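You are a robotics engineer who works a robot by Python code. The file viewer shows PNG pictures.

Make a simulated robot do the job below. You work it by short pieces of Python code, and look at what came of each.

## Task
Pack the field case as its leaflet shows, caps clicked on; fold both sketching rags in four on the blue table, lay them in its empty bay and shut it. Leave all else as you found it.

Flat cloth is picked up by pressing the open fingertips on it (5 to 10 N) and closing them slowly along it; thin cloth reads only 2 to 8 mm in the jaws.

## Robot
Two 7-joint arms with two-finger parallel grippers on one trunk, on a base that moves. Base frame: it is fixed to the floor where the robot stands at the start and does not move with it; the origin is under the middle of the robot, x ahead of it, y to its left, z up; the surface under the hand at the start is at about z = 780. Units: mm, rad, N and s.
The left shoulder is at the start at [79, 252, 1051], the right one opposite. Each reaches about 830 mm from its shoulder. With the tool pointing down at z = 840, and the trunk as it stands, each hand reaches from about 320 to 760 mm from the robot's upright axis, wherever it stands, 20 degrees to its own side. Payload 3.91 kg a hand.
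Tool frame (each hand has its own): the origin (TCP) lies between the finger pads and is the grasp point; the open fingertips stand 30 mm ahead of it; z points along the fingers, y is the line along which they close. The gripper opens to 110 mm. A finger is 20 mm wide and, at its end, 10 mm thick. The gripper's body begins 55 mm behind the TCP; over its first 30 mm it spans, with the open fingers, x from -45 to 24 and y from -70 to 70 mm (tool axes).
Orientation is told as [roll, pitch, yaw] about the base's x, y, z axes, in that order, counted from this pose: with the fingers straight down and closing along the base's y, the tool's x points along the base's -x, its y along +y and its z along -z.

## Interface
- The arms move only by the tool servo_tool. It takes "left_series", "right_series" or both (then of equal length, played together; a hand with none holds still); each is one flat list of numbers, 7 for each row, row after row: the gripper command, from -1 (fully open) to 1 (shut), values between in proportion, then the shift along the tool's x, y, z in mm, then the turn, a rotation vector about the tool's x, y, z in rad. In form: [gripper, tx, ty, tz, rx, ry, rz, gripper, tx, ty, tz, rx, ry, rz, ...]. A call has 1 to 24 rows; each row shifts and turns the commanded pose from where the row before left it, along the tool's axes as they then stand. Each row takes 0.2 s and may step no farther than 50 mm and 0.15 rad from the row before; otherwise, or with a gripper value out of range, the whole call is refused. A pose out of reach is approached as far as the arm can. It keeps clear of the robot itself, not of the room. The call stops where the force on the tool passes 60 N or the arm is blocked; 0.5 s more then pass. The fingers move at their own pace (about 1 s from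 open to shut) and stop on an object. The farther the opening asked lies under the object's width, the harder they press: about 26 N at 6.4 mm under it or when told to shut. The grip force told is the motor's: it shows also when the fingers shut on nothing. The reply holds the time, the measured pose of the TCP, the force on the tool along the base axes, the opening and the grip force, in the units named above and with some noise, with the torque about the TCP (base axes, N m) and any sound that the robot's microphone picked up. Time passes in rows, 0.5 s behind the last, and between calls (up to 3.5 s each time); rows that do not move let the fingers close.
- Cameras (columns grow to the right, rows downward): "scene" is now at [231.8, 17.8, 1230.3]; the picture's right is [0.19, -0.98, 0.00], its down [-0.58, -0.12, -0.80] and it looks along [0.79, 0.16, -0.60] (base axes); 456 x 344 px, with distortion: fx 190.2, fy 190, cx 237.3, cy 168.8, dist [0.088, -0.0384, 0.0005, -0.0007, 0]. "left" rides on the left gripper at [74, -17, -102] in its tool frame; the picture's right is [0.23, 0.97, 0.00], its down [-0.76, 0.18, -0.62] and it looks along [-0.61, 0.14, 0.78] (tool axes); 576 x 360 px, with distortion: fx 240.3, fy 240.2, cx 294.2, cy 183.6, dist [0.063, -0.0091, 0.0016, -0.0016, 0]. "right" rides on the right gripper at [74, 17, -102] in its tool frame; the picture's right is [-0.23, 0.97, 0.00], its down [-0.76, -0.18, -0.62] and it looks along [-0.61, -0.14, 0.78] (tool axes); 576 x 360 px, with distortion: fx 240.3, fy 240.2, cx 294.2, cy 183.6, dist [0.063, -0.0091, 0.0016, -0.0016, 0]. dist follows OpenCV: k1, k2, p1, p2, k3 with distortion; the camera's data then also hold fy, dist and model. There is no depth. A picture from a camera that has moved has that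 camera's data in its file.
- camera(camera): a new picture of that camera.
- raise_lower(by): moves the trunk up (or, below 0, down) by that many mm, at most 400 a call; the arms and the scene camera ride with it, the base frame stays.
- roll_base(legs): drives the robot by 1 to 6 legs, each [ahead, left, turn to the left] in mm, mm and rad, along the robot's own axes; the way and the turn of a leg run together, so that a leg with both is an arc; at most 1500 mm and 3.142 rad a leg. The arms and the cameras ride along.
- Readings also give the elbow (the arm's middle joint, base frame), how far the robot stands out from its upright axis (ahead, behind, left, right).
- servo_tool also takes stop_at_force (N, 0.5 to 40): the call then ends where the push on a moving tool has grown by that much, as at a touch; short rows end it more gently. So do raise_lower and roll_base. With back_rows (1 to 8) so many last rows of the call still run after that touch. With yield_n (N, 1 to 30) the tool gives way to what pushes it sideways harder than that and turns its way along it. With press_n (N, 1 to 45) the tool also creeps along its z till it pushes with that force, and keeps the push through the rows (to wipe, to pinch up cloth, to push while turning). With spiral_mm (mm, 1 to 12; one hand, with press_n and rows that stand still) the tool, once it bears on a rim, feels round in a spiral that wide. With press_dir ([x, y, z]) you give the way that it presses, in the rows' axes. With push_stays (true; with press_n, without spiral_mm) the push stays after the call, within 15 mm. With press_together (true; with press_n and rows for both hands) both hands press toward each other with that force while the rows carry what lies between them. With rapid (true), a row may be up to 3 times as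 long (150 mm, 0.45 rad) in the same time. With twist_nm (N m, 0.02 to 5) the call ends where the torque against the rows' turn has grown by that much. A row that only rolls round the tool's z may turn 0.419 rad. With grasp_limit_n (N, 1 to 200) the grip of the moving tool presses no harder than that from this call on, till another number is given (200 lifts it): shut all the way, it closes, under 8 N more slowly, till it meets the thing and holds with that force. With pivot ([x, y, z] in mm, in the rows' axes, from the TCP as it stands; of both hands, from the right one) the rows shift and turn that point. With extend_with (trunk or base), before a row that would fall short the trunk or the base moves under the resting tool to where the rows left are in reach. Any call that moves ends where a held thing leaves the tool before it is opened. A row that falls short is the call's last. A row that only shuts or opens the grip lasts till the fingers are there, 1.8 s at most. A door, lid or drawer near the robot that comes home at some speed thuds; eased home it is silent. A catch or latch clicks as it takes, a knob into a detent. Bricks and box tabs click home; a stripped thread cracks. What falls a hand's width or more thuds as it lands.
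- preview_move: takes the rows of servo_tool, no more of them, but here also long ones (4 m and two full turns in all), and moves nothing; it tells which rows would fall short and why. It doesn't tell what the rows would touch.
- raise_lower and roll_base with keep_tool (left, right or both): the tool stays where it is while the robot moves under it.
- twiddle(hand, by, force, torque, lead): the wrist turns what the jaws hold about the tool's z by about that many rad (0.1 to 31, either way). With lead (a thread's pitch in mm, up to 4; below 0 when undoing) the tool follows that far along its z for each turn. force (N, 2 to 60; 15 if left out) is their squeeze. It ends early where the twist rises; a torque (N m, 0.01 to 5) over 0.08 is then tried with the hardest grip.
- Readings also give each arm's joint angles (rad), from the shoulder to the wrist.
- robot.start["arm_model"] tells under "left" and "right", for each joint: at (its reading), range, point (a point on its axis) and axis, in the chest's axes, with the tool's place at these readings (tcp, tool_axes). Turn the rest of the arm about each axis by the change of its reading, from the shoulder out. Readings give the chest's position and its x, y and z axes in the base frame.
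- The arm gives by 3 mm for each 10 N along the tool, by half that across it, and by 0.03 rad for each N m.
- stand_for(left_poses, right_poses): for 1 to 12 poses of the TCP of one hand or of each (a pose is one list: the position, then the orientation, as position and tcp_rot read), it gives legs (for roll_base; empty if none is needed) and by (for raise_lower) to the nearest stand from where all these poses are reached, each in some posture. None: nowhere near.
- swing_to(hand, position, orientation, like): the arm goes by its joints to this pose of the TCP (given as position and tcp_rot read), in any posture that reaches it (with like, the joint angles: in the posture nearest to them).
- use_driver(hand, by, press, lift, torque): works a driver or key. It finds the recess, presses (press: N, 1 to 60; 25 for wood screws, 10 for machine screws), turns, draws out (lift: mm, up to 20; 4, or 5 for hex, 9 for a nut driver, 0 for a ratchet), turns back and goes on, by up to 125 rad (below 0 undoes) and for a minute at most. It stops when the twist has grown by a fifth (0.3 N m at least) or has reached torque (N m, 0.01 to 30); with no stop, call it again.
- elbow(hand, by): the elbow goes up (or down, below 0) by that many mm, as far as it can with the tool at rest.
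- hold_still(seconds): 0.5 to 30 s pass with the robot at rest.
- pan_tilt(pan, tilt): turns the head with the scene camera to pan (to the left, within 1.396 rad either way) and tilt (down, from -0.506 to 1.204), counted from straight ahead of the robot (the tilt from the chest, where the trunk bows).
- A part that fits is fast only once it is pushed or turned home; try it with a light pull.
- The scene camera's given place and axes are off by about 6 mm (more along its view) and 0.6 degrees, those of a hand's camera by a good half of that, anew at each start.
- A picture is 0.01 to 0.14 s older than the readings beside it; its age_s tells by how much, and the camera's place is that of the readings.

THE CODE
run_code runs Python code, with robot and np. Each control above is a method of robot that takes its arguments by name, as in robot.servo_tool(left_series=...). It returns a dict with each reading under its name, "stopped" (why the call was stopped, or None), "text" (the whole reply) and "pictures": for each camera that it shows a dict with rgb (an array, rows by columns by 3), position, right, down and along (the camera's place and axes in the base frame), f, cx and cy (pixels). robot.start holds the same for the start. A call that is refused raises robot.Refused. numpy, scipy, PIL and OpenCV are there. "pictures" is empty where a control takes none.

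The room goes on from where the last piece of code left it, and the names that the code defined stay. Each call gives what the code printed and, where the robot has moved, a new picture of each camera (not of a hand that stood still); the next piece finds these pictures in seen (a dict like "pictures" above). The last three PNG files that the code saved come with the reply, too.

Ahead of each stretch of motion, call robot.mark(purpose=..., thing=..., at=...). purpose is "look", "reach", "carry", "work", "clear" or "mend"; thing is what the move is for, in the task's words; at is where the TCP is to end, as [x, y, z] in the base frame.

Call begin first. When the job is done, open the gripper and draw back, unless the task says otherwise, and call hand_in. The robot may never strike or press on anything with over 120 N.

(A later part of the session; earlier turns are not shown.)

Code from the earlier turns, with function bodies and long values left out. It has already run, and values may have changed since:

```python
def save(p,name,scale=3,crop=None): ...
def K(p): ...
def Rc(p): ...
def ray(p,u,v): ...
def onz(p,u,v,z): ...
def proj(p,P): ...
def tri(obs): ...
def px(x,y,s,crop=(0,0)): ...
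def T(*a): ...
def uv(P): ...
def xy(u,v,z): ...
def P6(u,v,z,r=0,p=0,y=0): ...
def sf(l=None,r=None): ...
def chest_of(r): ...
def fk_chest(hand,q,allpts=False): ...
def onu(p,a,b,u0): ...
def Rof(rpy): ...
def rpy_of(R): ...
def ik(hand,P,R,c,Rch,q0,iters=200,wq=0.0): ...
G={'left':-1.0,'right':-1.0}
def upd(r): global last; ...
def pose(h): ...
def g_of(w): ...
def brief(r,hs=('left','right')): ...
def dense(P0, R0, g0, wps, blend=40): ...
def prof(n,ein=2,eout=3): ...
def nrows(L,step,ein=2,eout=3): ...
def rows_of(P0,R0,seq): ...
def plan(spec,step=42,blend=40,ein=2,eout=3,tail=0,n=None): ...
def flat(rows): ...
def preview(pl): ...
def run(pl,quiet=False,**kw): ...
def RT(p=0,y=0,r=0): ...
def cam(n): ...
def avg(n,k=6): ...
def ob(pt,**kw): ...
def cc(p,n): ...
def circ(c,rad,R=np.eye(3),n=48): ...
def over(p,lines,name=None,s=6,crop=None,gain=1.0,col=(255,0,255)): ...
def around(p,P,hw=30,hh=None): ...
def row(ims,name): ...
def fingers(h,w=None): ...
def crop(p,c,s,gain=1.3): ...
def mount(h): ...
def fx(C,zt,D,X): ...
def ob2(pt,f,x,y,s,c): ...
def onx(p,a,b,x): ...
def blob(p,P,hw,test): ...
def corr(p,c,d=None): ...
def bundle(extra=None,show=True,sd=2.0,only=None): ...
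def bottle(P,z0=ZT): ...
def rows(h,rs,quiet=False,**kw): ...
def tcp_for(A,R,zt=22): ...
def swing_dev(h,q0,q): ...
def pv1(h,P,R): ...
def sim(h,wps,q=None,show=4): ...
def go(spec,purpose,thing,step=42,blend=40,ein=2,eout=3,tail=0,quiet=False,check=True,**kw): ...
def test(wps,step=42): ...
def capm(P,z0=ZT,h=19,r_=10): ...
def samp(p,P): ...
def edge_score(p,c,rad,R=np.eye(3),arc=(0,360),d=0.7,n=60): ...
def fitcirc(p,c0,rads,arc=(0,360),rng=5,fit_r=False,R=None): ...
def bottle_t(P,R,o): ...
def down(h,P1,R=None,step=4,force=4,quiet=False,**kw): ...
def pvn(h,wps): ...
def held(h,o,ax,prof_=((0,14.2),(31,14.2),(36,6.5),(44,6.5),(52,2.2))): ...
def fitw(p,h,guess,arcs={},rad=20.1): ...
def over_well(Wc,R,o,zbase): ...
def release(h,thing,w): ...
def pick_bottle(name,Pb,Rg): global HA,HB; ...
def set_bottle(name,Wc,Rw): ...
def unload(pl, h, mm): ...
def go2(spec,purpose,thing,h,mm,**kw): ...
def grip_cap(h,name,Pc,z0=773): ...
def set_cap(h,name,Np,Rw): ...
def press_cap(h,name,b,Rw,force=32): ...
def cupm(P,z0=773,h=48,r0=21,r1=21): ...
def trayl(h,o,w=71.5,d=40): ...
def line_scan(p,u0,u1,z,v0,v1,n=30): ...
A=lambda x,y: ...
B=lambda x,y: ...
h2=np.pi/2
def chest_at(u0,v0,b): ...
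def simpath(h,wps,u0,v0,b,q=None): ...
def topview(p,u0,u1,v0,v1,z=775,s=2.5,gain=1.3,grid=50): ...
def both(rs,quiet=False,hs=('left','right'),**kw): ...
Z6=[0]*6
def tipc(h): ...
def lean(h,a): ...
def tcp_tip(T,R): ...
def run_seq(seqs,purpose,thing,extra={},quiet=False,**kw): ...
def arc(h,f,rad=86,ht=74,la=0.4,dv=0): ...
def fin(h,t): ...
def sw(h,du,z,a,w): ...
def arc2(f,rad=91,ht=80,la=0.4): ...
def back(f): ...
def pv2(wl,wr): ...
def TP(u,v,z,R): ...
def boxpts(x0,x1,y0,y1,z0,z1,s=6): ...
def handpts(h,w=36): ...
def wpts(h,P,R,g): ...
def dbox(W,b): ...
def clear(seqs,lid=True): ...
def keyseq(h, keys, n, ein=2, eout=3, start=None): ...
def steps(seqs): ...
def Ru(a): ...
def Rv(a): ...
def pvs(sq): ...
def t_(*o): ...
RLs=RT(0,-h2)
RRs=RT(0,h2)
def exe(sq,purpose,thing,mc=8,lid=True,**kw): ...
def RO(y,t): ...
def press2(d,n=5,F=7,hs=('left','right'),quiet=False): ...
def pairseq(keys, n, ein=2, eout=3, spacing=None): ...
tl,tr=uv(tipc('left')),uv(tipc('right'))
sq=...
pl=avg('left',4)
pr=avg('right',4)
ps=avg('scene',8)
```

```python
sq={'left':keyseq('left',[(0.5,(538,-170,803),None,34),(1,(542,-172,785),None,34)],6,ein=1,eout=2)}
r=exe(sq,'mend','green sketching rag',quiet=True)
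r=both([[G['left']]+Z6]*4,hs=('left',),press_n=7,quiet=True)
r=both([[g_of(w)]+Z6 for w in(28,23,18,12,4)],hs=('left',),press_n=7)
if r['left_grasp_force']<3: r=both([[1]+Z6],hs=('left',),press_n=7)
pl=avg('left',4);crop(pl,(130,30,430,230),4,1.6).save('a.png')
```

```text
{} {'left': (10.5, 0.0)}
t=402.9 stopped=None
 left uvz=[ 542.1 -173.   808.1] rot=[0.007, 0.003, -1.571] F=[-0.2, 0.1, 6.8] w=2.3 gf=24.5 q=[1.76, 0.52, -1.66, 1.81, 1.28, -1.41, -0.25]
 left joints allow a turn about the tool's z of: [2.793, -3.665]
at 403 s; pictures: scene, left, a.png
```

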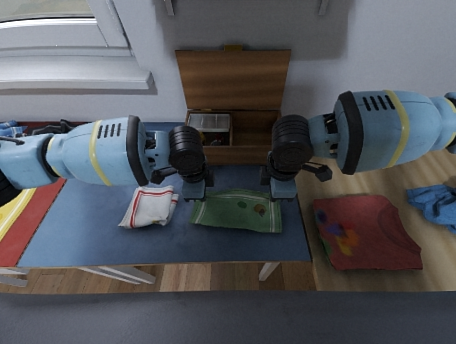

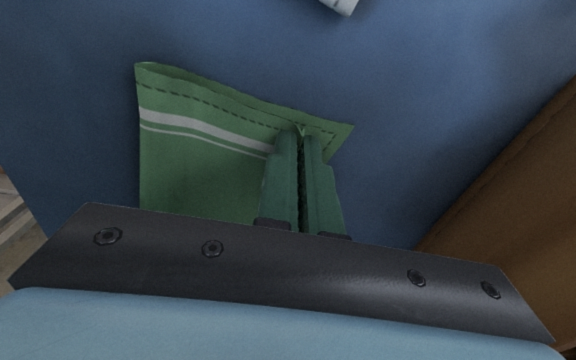

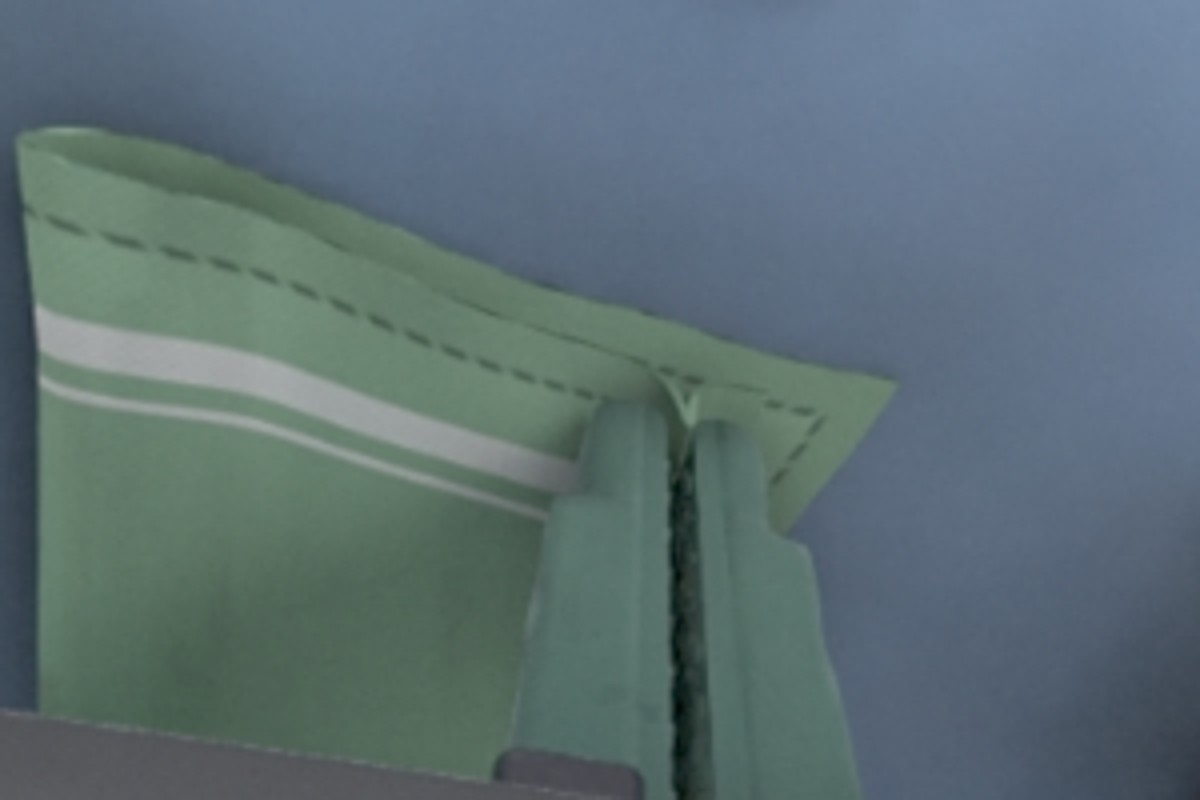

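```python
G['left']=1
sq={'left':keyseq('left',[(0.35,(515,-170,830),None,0),(0.7,(470,-168,862),Rv(-0.15)@RLs,0),(1,(432,-167,856),Rv(-0.2)@RLs,0)],10,ein=2,eout=2),
    'right':keyseq('right',[(0.35,(505,-388,835),None,0),(0.7,(462,-391,862),Rv(-0.15)@RRs,0),(1,(424,-392,857),Rv(-0.2)@RRs,0)],10,ein=2,eout=2)}
r=exe(sq,'mend','green sketching rag',extra={'left':3.5})
ps=avg('scene',8);pl=avg('left',4);pr=avg('right',4)
row([topview(cc(pl,'left'),410,610,-300,-110,z=778,s=4,gain=1.5),topview(cc(pr,'right'),410,610,-440,-250,z=776.5,s=4,gain=1.5)],'b.png')
topview(cc(ps,'scene'),400,620,-430,-110,z=777,s=4.5,gain=1.5).save('a.png')
```

```text
{} {'left': (22.6, 0.051), 'right': (22.0, 0.052)}
t=405.7 stopped=None
 left uvz=[ 425.7 -167.2  885.7] rot=[0.192, -0.002, -1.569] F=[0.5, -3.5, 0.5] w=2.3 gf=24.2 q=[1.84, 0.61, -1.65, 2.41, 1.14, -1.6, 0.23]
 right uvz=[ 418.5 -391.5  886.9] rot=[-0.192, -0.005, 1.576] F=[-0.7, 3.7, 0.1] w=1.9 gf=25.7 q=[2.12, 0.55, -1.92, 2.43, 1.2, -1.37, 0.35]
 left joints allow a turn about the tool's z of: [3.491, -2.967] | right joints allow a turn about the tool's z of: [2.793, -3.665]
at 406 s; pictures: scene, right, left, b.png, a.png
```

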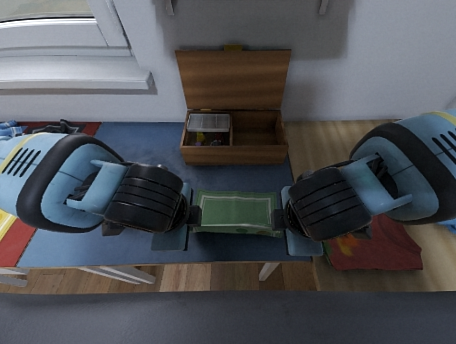

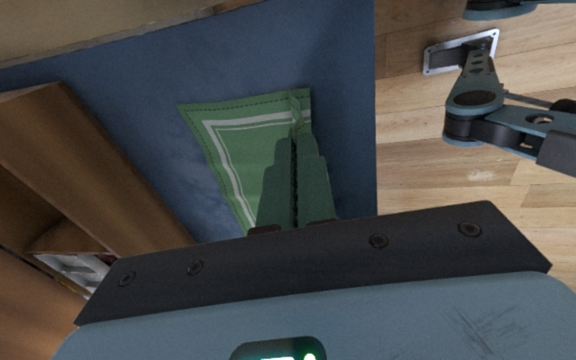

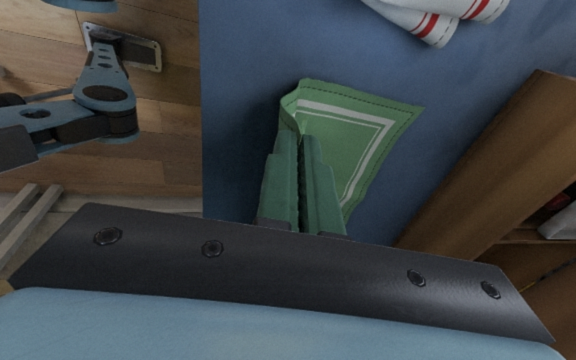

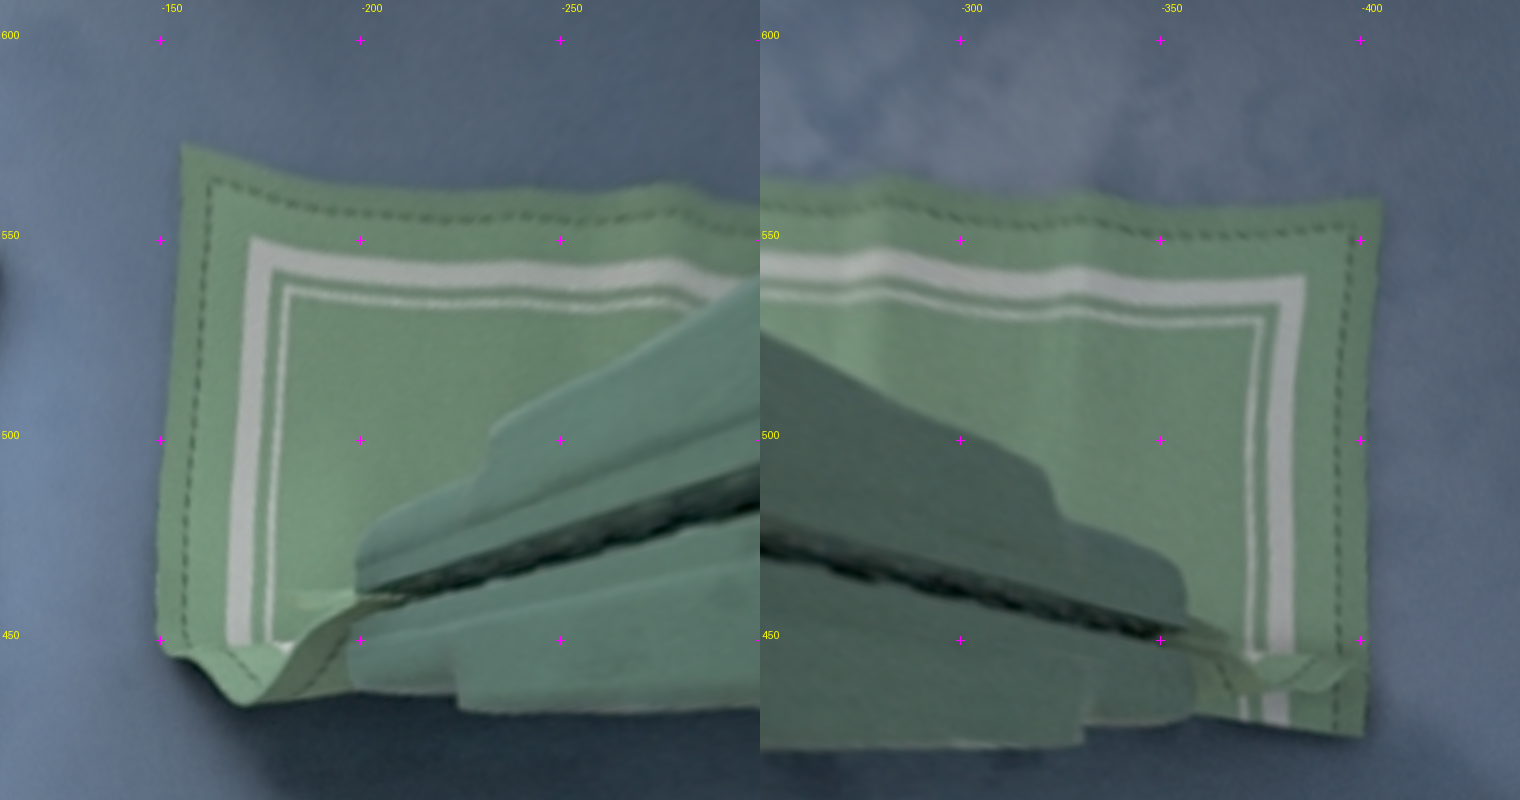

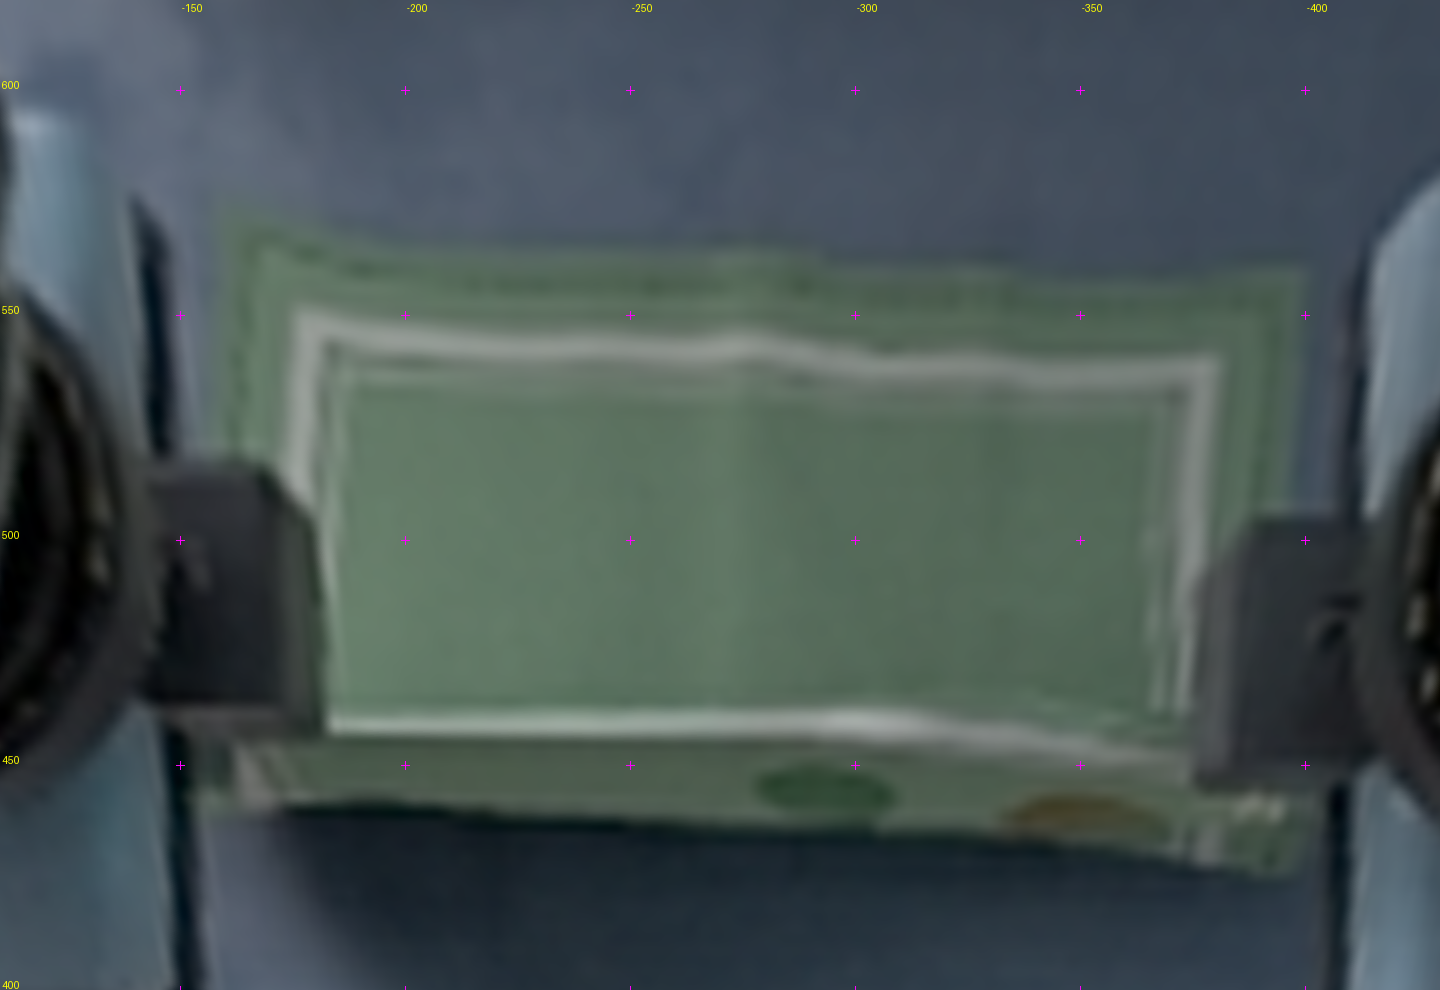

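```python
RA=Rv(-0.35)
sq={'left':keyseq('left',[(0.3,(462,-170,852),Rv(-0.3)@RLs,None),(0.62,(497,-170,822),RA@RLs,None),(0.85,(508,-170,801),None,None),(1,(506,-170,789),None,None)],10,ein=2,eout=2),
    'right':keyseq('right',[(0.3,(460,-388,854),Rv(-0.3)@RRs,None),(0.62,(500,-388,824),RA@RRs,None),(0.85,(513,-388,801),None,None),(1,(511,-388,788),None,None)],10,ein=2,eout=2)}
r=exe(sq,'mend','green sketching rag')
s2={}
for h,k in (('left',1),('right',-1)):
    u,v,z=uv(tipc(h));P,R=pose(h);s2[h]=[(P+[0,0,2],R,g_of(20)),(P+[0,0,6],R,g_of(40))]
    s2[h]+=keyseq(h,[(1,(u-4,v+k*2,z+42),Rv(0.25)@R,42)],4,ein=1,eout=1,start=s2[h][-1])
r=exe(s2,'clear','green sketching rag')
ps=avg('scene',8);pl=avg('left',4);pr=avg('right',4)
row([topview(cc(pl,'left'),410,610,-300,-110,z=778,s=4,gain=1.5),topview(cc(pr,'right'),410,610,-440,-250,z=776.5,s=4,gain=1.5)],'b.png')
topview(cc(ps,'scene'),400,620,-430,-110,z=777,s=4.5,gain=1.5).save('a.png')
```

```text
{} {'left': (19.6, 0.045), 'right': (21.2, 0.045)}
t=408.0 stopped=None
 left uvz=[ 496.7 -169.7  818. ] rot=[0.352, 0.007, -1.571] F=[-0.5, 0.1, 0.7] w=2.3 gf=23.9 q=[1.76, 0.59, -1.78, 2.19, 0.82, -1.46, 0.13]
 right uvz=[ 501.7 -389.7  816.5] rot=[-0.349, 0.003, 1.572] F=[-0.1, -0.2, 0.0] w=1.9 gf=26.2 q=[2.0, 0.51, -2.04, 2.17, 0.9, -1.27, 0.27]
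 left joints allow a turn about the tool's z of: [3.665, -4.189] | right joints allow a turn about the tool's z of: [4.189, -3.665]
{} {'left': (12.7, 0.083), 'right': (12.7, 0.083)}
t=410.2 stopped=None
 left uvz=[ 499.8 -167.6  861.9] rot=[0.106, 0.004, -1.576] F=[0.0, 0.2, 0.2] w=40.3 gf=0.1 q=[1.84, 0.6, -1.65, 2.1, 1.23, -1.49, -0.05]
 right uvz=[ 504.5 -391.9  860.1] rot=[-0.108, 0.005, 1.57] F=[-0.2, 0.0, 0.3] w=42.8 gf=0.1 q=[2.1, 0.54, -1.95, 2.08, 1.34, -1.25, 0.01]
 left joints allow a turn about the tool's z of: [2.967, -3.316] | right joints allow a turn about the tool's z of: [3.142, -2.967]
at 410 s; pictures: scene, right, left, b.png, a.png
```

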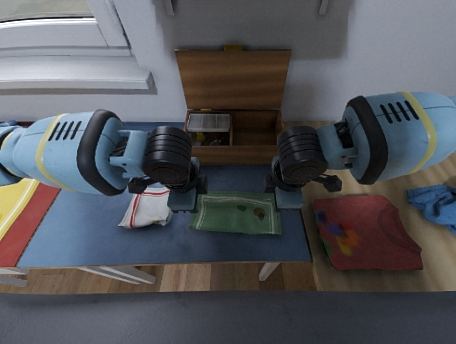

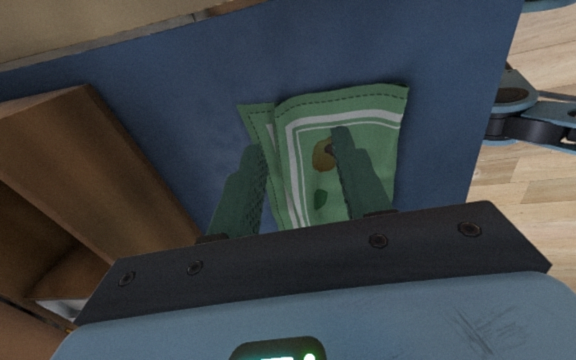

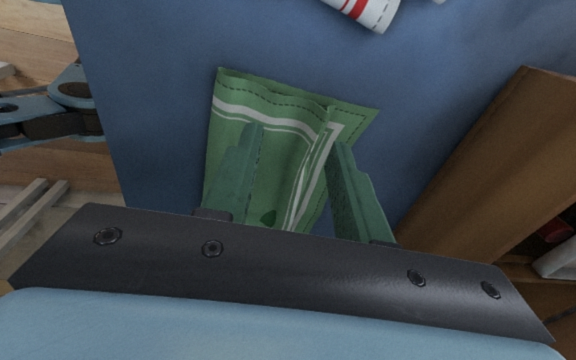

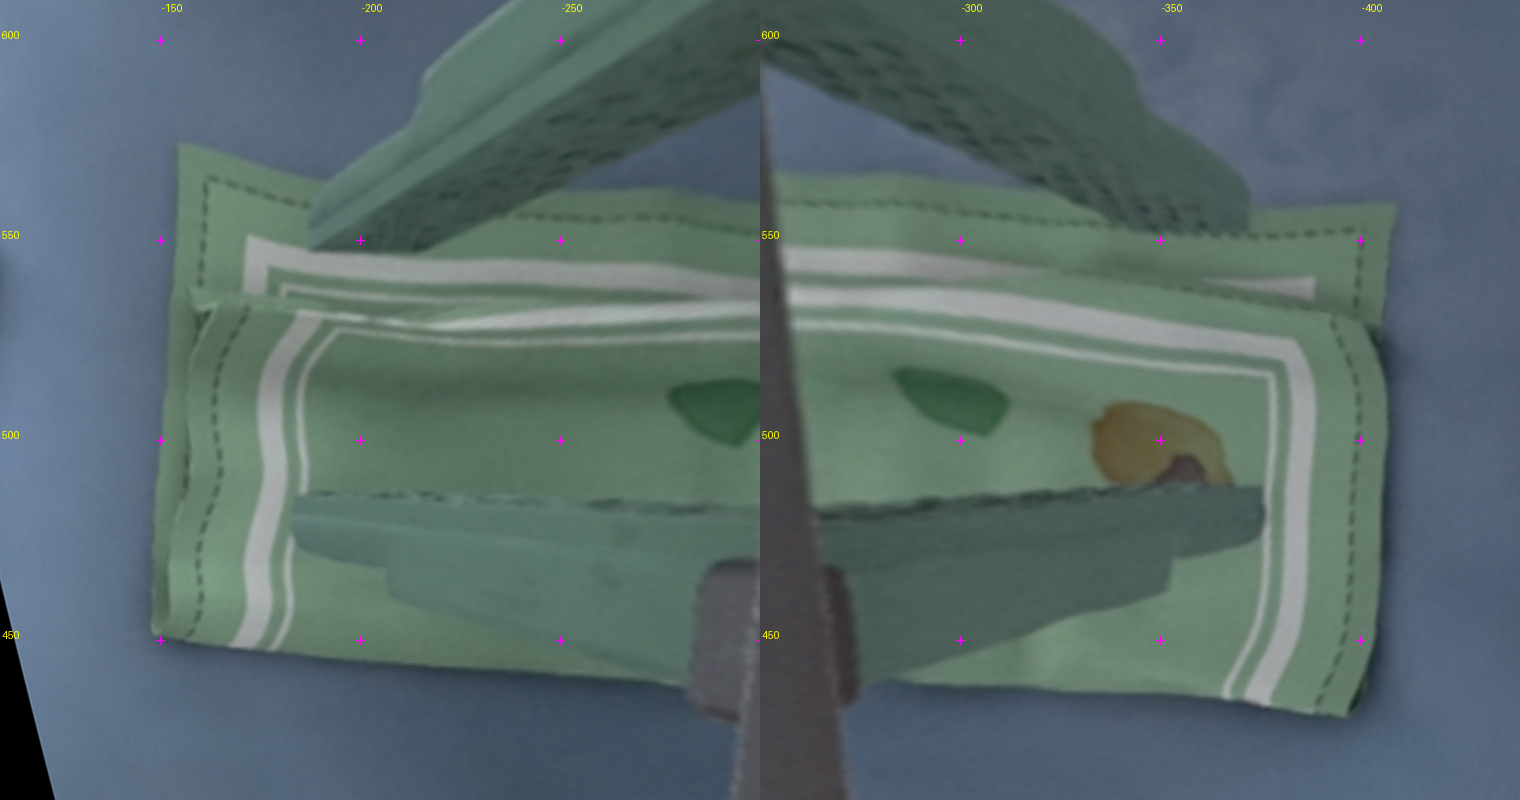

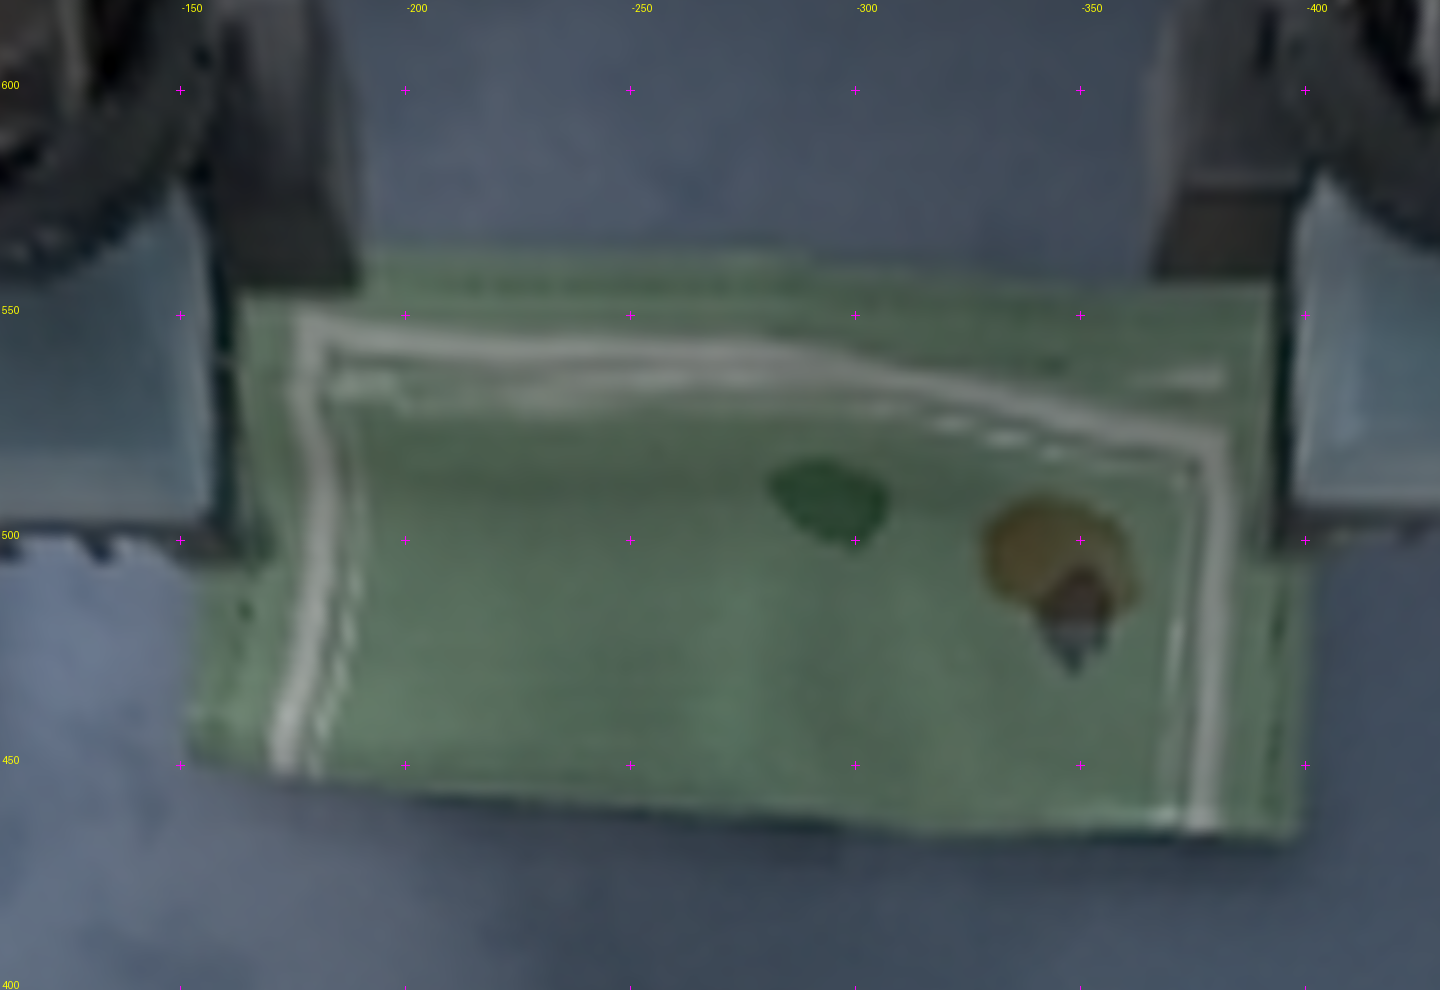

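```python
yw=-0.06
RFar=RO(-np.pi+yw,0.12);RNear=RO(yw,0.12)
sq={'left':keyseq('left',[(0.5,(542,-205,830),RO(-2.42,0.07),42),(0.88,(554,-272,814),RFar,42),(1,(554,-276,799),None,42)],17,ein=2,eout=3),
    'right':keyseq('right',[(0.5,(465,-350,828),RO(0.7,0.08),42),(0.88,(458,-284,810),RNear,42),(1,(458,-280,796),None,42)],17,ein=2,eout=3)}
r=exe(sq,'reach','green sketching rag')
pl=avg('left',5);pr=avg('right',5)
topview(cc(pl,'left'),480,620,-430,-120,z=777.5,s=4.8,gain=1.4).save('a.png');topview(cc(pr,'right'),400,560,-440,-130,z=777,s=4.8,gain=1.5).save('b.png')
```

```text
{'front': (44.7, 16, 'left'), 'leftpart': (44.7, 16, 'left'), 'hands': (29.7, 11)} {'left': (16.2, 0.142), 'right': (15.8, 0.138)}
t=414.0 stopped=None
 left uvz=[ 557.5 -275.5  827.9] rot=[-0.003, -0.12, -3.196] F=[-0.1, -0.1, 0.4] w=40.3 gf=0.0 q=[1.85, 0.19, -1.69, 1.48, 1.52, -1.44, -1.9]
 right uvz=[ 454.6 -278.7  825.6] rot=[0.0, -0.119, -0.057] F=[-0.2, 0.3, 0.2] w=42.8 gf=0.1 q=[1.88, 0.22, -1.82, 1.98, 1.2, -1.41, 1.88]
 left joints allow a turn about the tool's z of: [1.047, -4.887] | right joints allow a turn about the tool's z of: [1.396, -4.887]
at 414 s; pictures: scene, right, left, a.png, b.png
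```

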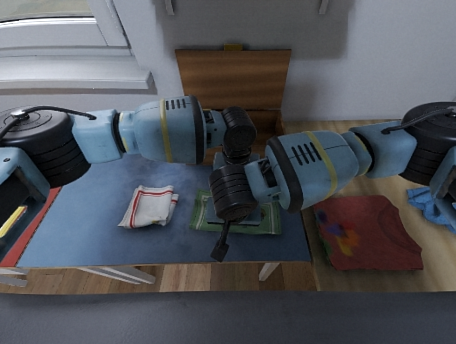

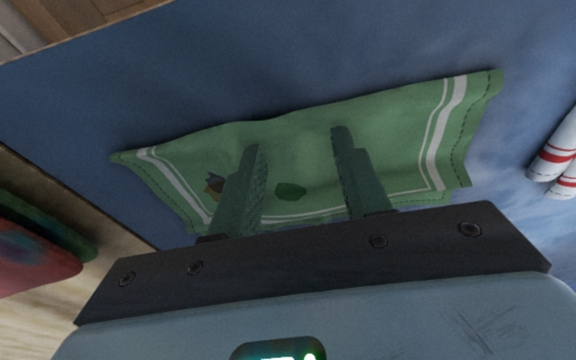

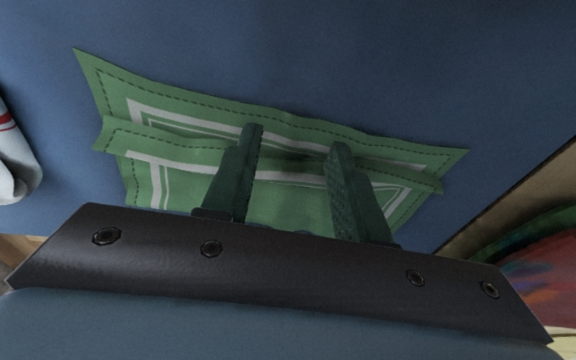

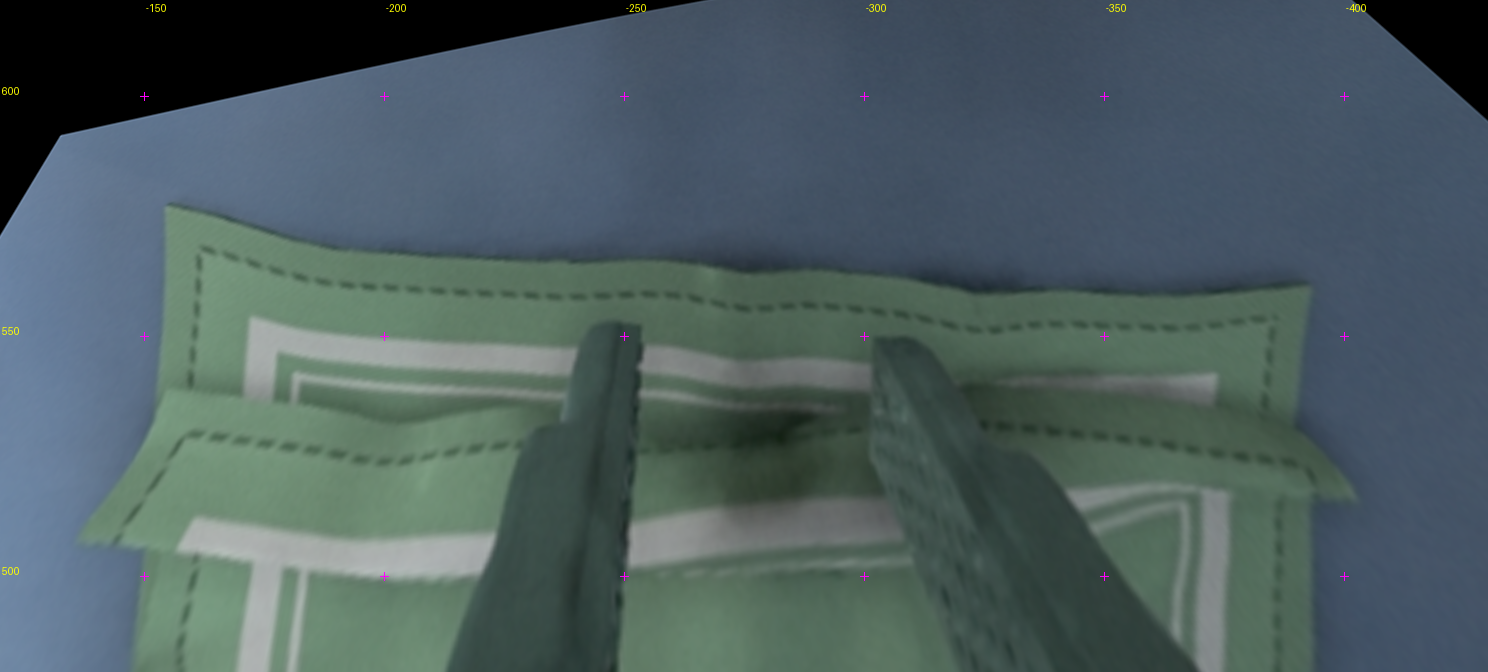

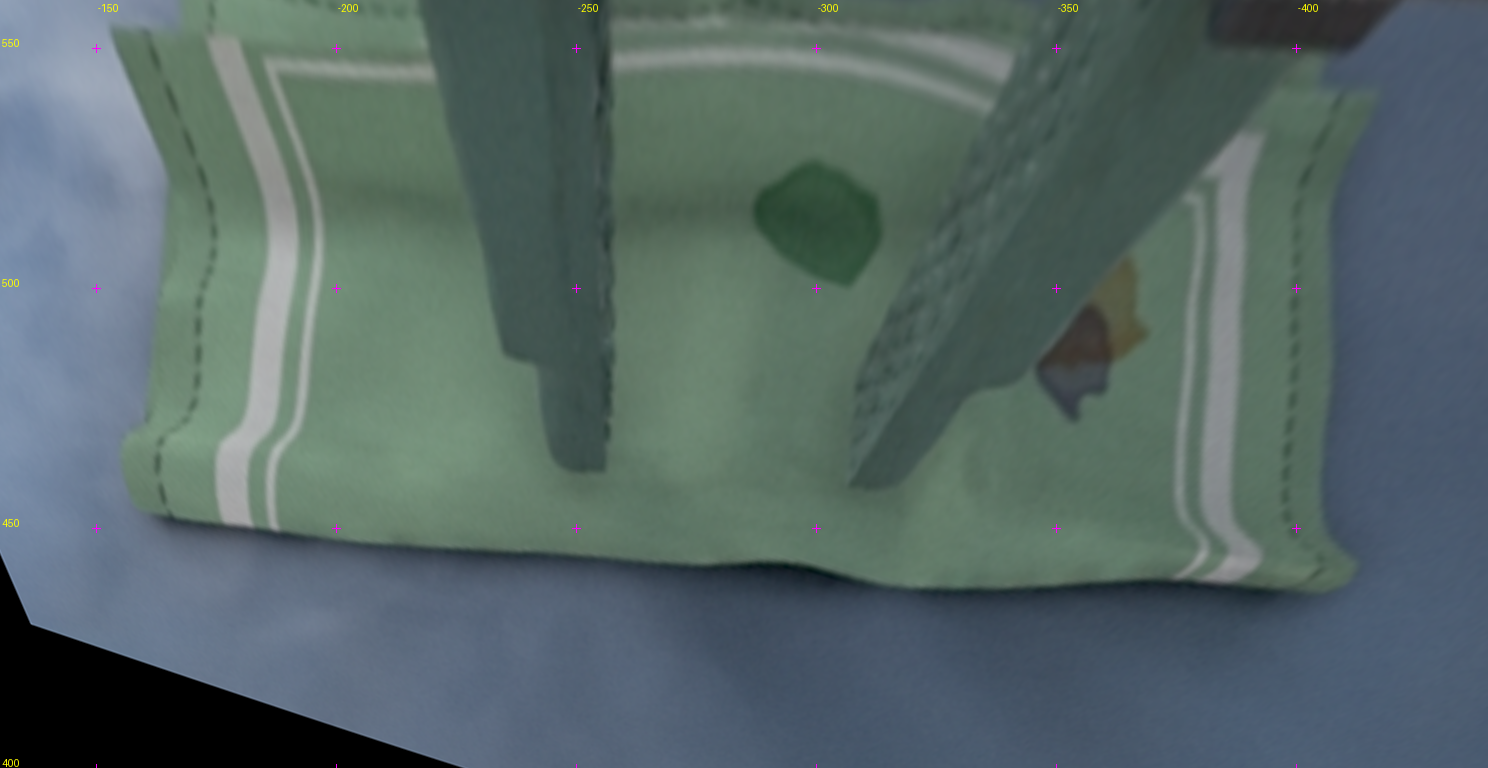

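```python
robot.mark(purpose='work',thing='green sketching rag',at=[float(a) for a in pose('left')[0]-[0,0,20]])
r=press2({'left':(0,2,-11),'right':(1,-3.5,-8)},n=6)
r=both([[g_of(w)]+Z6 for w in(35,29,23,18,12,4)],press_n=7)
print(uv(tipc('left')),uv(tipc('right')))
pl=avg('left',5);pr=avg('right',4)
topview(cc(pl,'left'),480,620,-430,-120,z=777.5,s=4.8,gain=1.4).save('a.png');topview(cc(pr,'right'),400,560,-440,-130,z=777,s=4.8,gain=1.5).save('b.png')
```

```text
t=415.4 stopped=None
 left uvz=[ 556.3 -273.9  807.6] rot=[-0.007, -0.117, -3.194] F=[-0.3, 0.7, 6.7] w=40.3 gf=0.5 q=[1.82, 0.19, -1.71, 1.46, 1.48, -1.42, -1.91]
 right uvz=[ 456.3 -282.2  807. ] rot=[0.0, -0.119, -0.056] F=[-0.7, -1.3, 7.9] w=39.9 gf=0.3 q=[1.84, 0.22, -1.84, 1.96, 1.16, -1.39, 1.87]
 left joints allow a turn about the tool's z of: [1.047, -4.887] | right joints allow a turn about the tool's z of: [1.571, -5.061]
[array([ 552.8, -273.5,  777.8]), array([ 459.8, -282.4,  777.2])]
t=418.4 stopped=stopped in row 6 (right hand): the held thing left the tool; the commanded pose is now the measured one
 left uvz=[ 556.5 -274.   808. ] rot=[0.002, -0.12, -3.203] F=[0.2, 0.0, 1.1] w=4.0 gf=0.4 q=[1.81, 0.19, -1.7, 1.46, 1.49, -1.41, -1.92]
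 right uvz=[ 457.4 -282.3  807.3] rot=[0.004, -0.119, -0.057] F=[-0.4, 0.2, 0.9] w=4.2 gf=1.7 q=[1.84, 0.23, -1.84, 1.96, 1.16, -1.39, 1.87]
 left joints allow a turn about the tool's z of: [1.047, -4.887] | right joints allow a turn about the tool's z of: [1.571, -5.061] | stopped in row 6 (right hand): the held thing left the tool; the commanded pose is now the measured one
[ 552.9 -273.9  778.2] [ 460.9 -282.4  777.5]
at 418 s; pictures: scene, right, left, a.png, b.png
```

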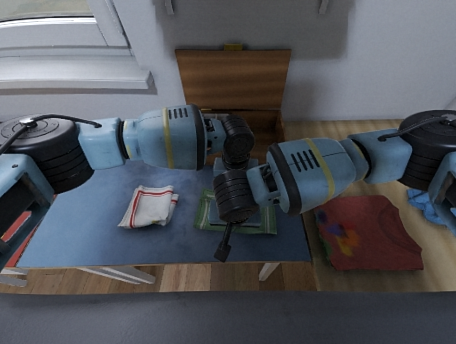

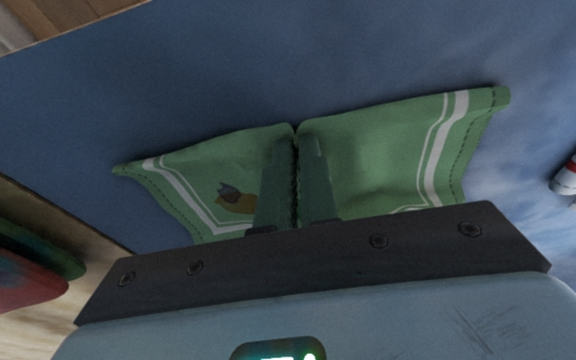

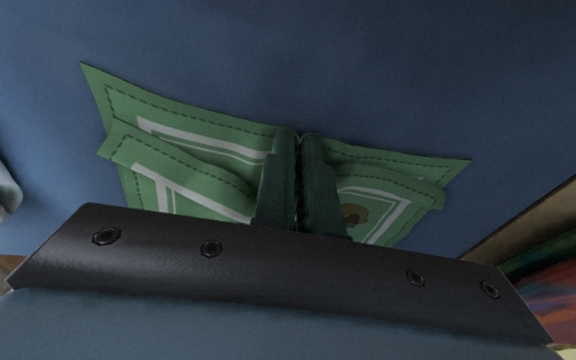

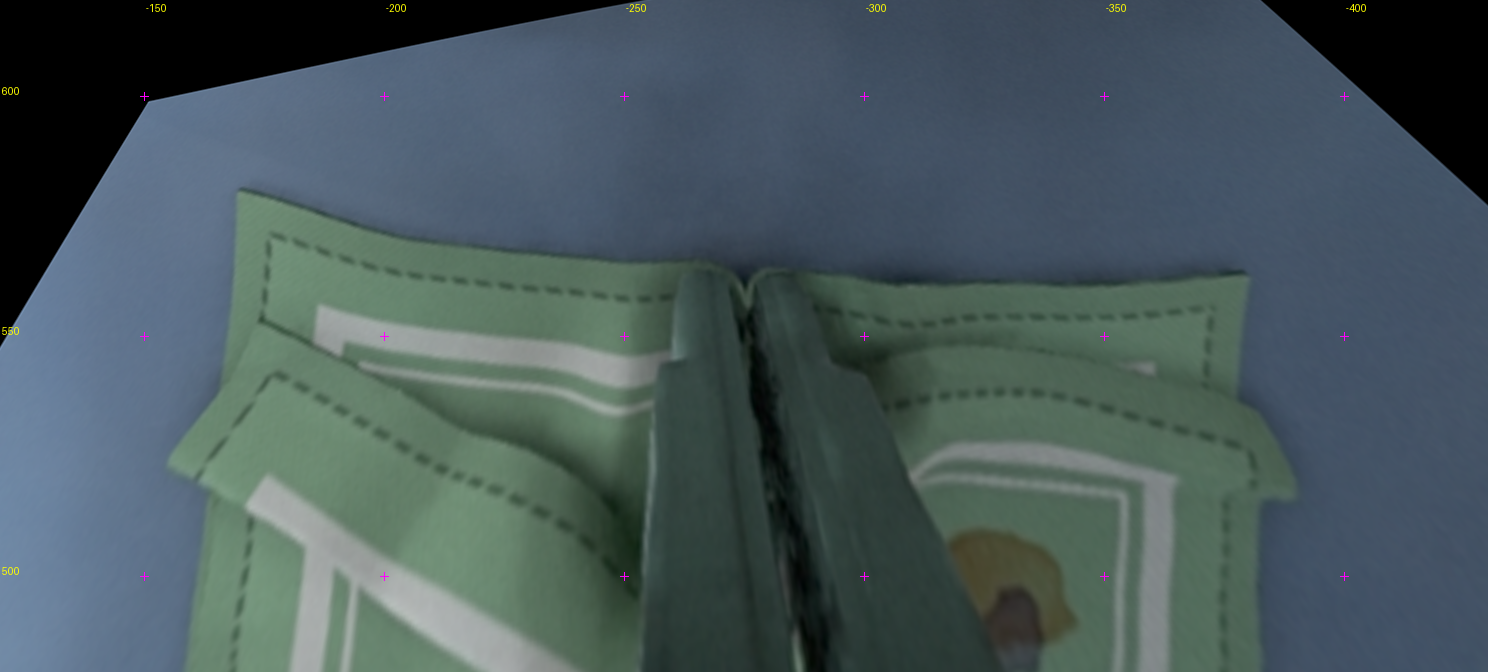

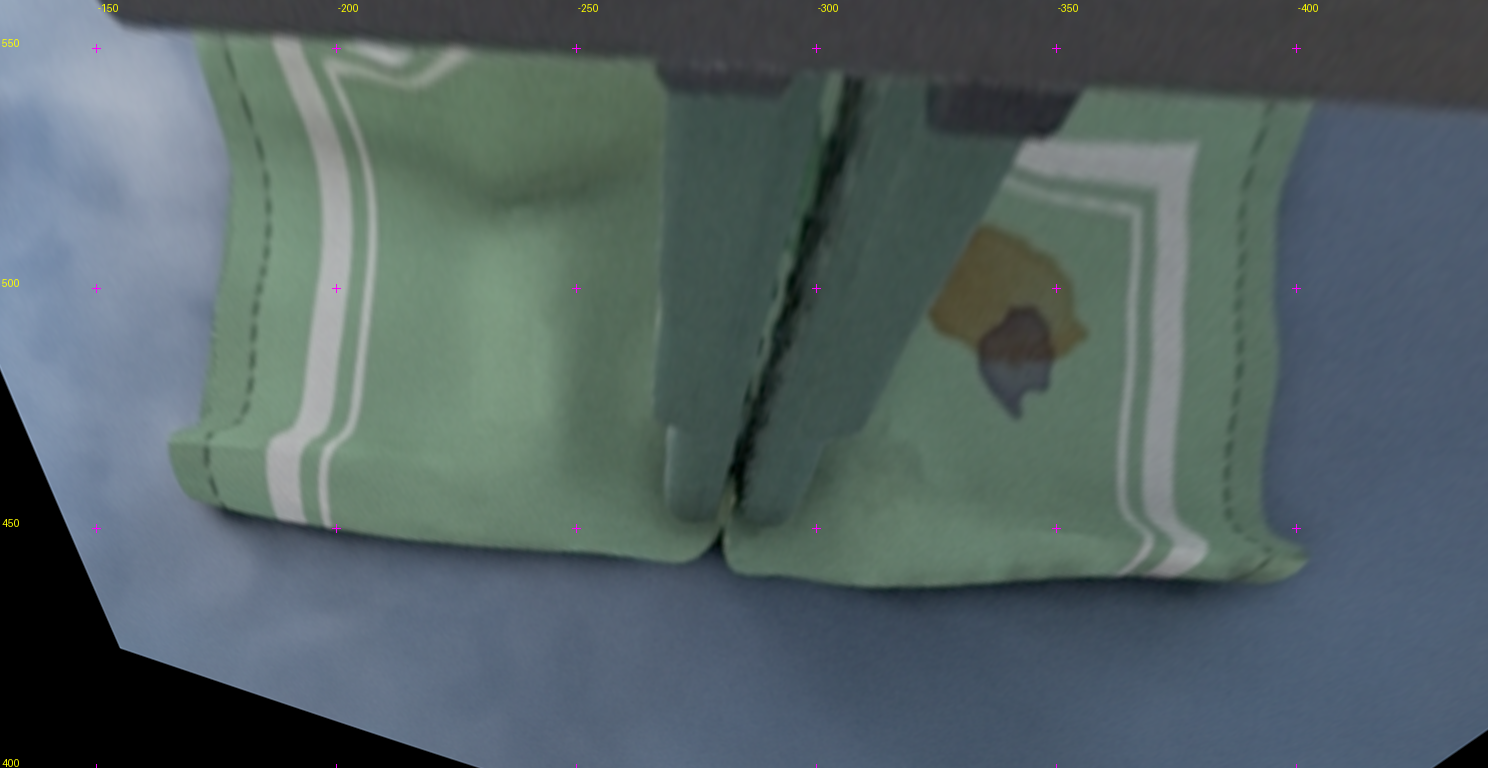

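```python
r=both([[1]+Z6])
full=pairseq([(0.22,(508,-276,868),0.0,0),(0.36,(522,-279,912),0.2,-0.03),(1,(612,-300,918),h2-0.03,-0.3)],22,spacing=None)
print(clear(full),steps(full),pvs(full)[:100])
sq={h:s[:3] for h,s in full.items()}
r=exe(sq,'work','green sketching rag')
pl=avg('left',4);pr=avg('right',3)
crop(pl,(100,30,480,230),4,1.6).save('a.png');crop(pr,(120,30,500,230),4,1.6).save('b.png')
```

```text
t=418.9 stopped=None
 left uvz=[ 557.3 -273.8  807.8] rot=[0.002, -0.12, -3.203] F=[-0.6, 0.2, 2.3] w=2.3 gf=25.5 q=[1.81, 0.19, -1.7, 1.46, 1.49, -1.41, -1.92]
 right uvz=[ 457.3 -282.2  807.1] rot=[0.004, -0.12, -0.058] F=[0.4, 0.4, 1.9] w=2.1 gf=25.8 q=[1.84, 0.23, -1.84, 1.96, 1.16, -1.39, 1.87]
 left joints allow a turn about the tool's z of: [1.047, -4.887] | right joints allow a turn about the tool's z of: [1.571, -5.061]
mid [ 506.8 -276.5  775.9] half [49.4 -1.2 -1.4] angle -0.023
{'front': (np.float64(32.0), 0, 'left'), 'leftpart': (np.float64(32.0), 0, 'left'), 'shelf': (np.float64(31.3), 10, 'left'), 'hands': (np.float64(29.7), 0)} {'left': (np.float64(22.4), np.float64(0.128)), 'right': (np.float64(22.4), np.float64(0.128))} every row is in reach
{'front': (32.0, 0, 'left'), 'leftpart': (32.0, 0, 'left'), 'hands': (29.7, 0)} {'left': (22.4, 0.0), 'right': (22.4, 0.0)}
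t=420.1 stopped=None
 left uvz=[ 557.6 -273.5  853.9] rot=[0.002, -0.12, -3.201] F=[-0.6, -0.3, 0.3] w=2.3 gf=26.2 q=[1.87, 0.21, -1.65, 1.51, 1.54, -1.49, -1.9]
 right uvz=[ 457.3 -282.   853.1] rot=[0.005, -0.118, -0.06] F=[0.1, 0.1, 0.0] w=2.1 gf=26.1 q=[1.91, 0.24, -1.76, 2.01, 1.25, -1.46, 1.87]
 left joints allow a turn about the tool's z of: [1.047, -4.887] | right joints allow a turn about the tool's z of: [1.396, -4.887]
at 420 s; pictures: scene, right, left, a.png, b.png
```

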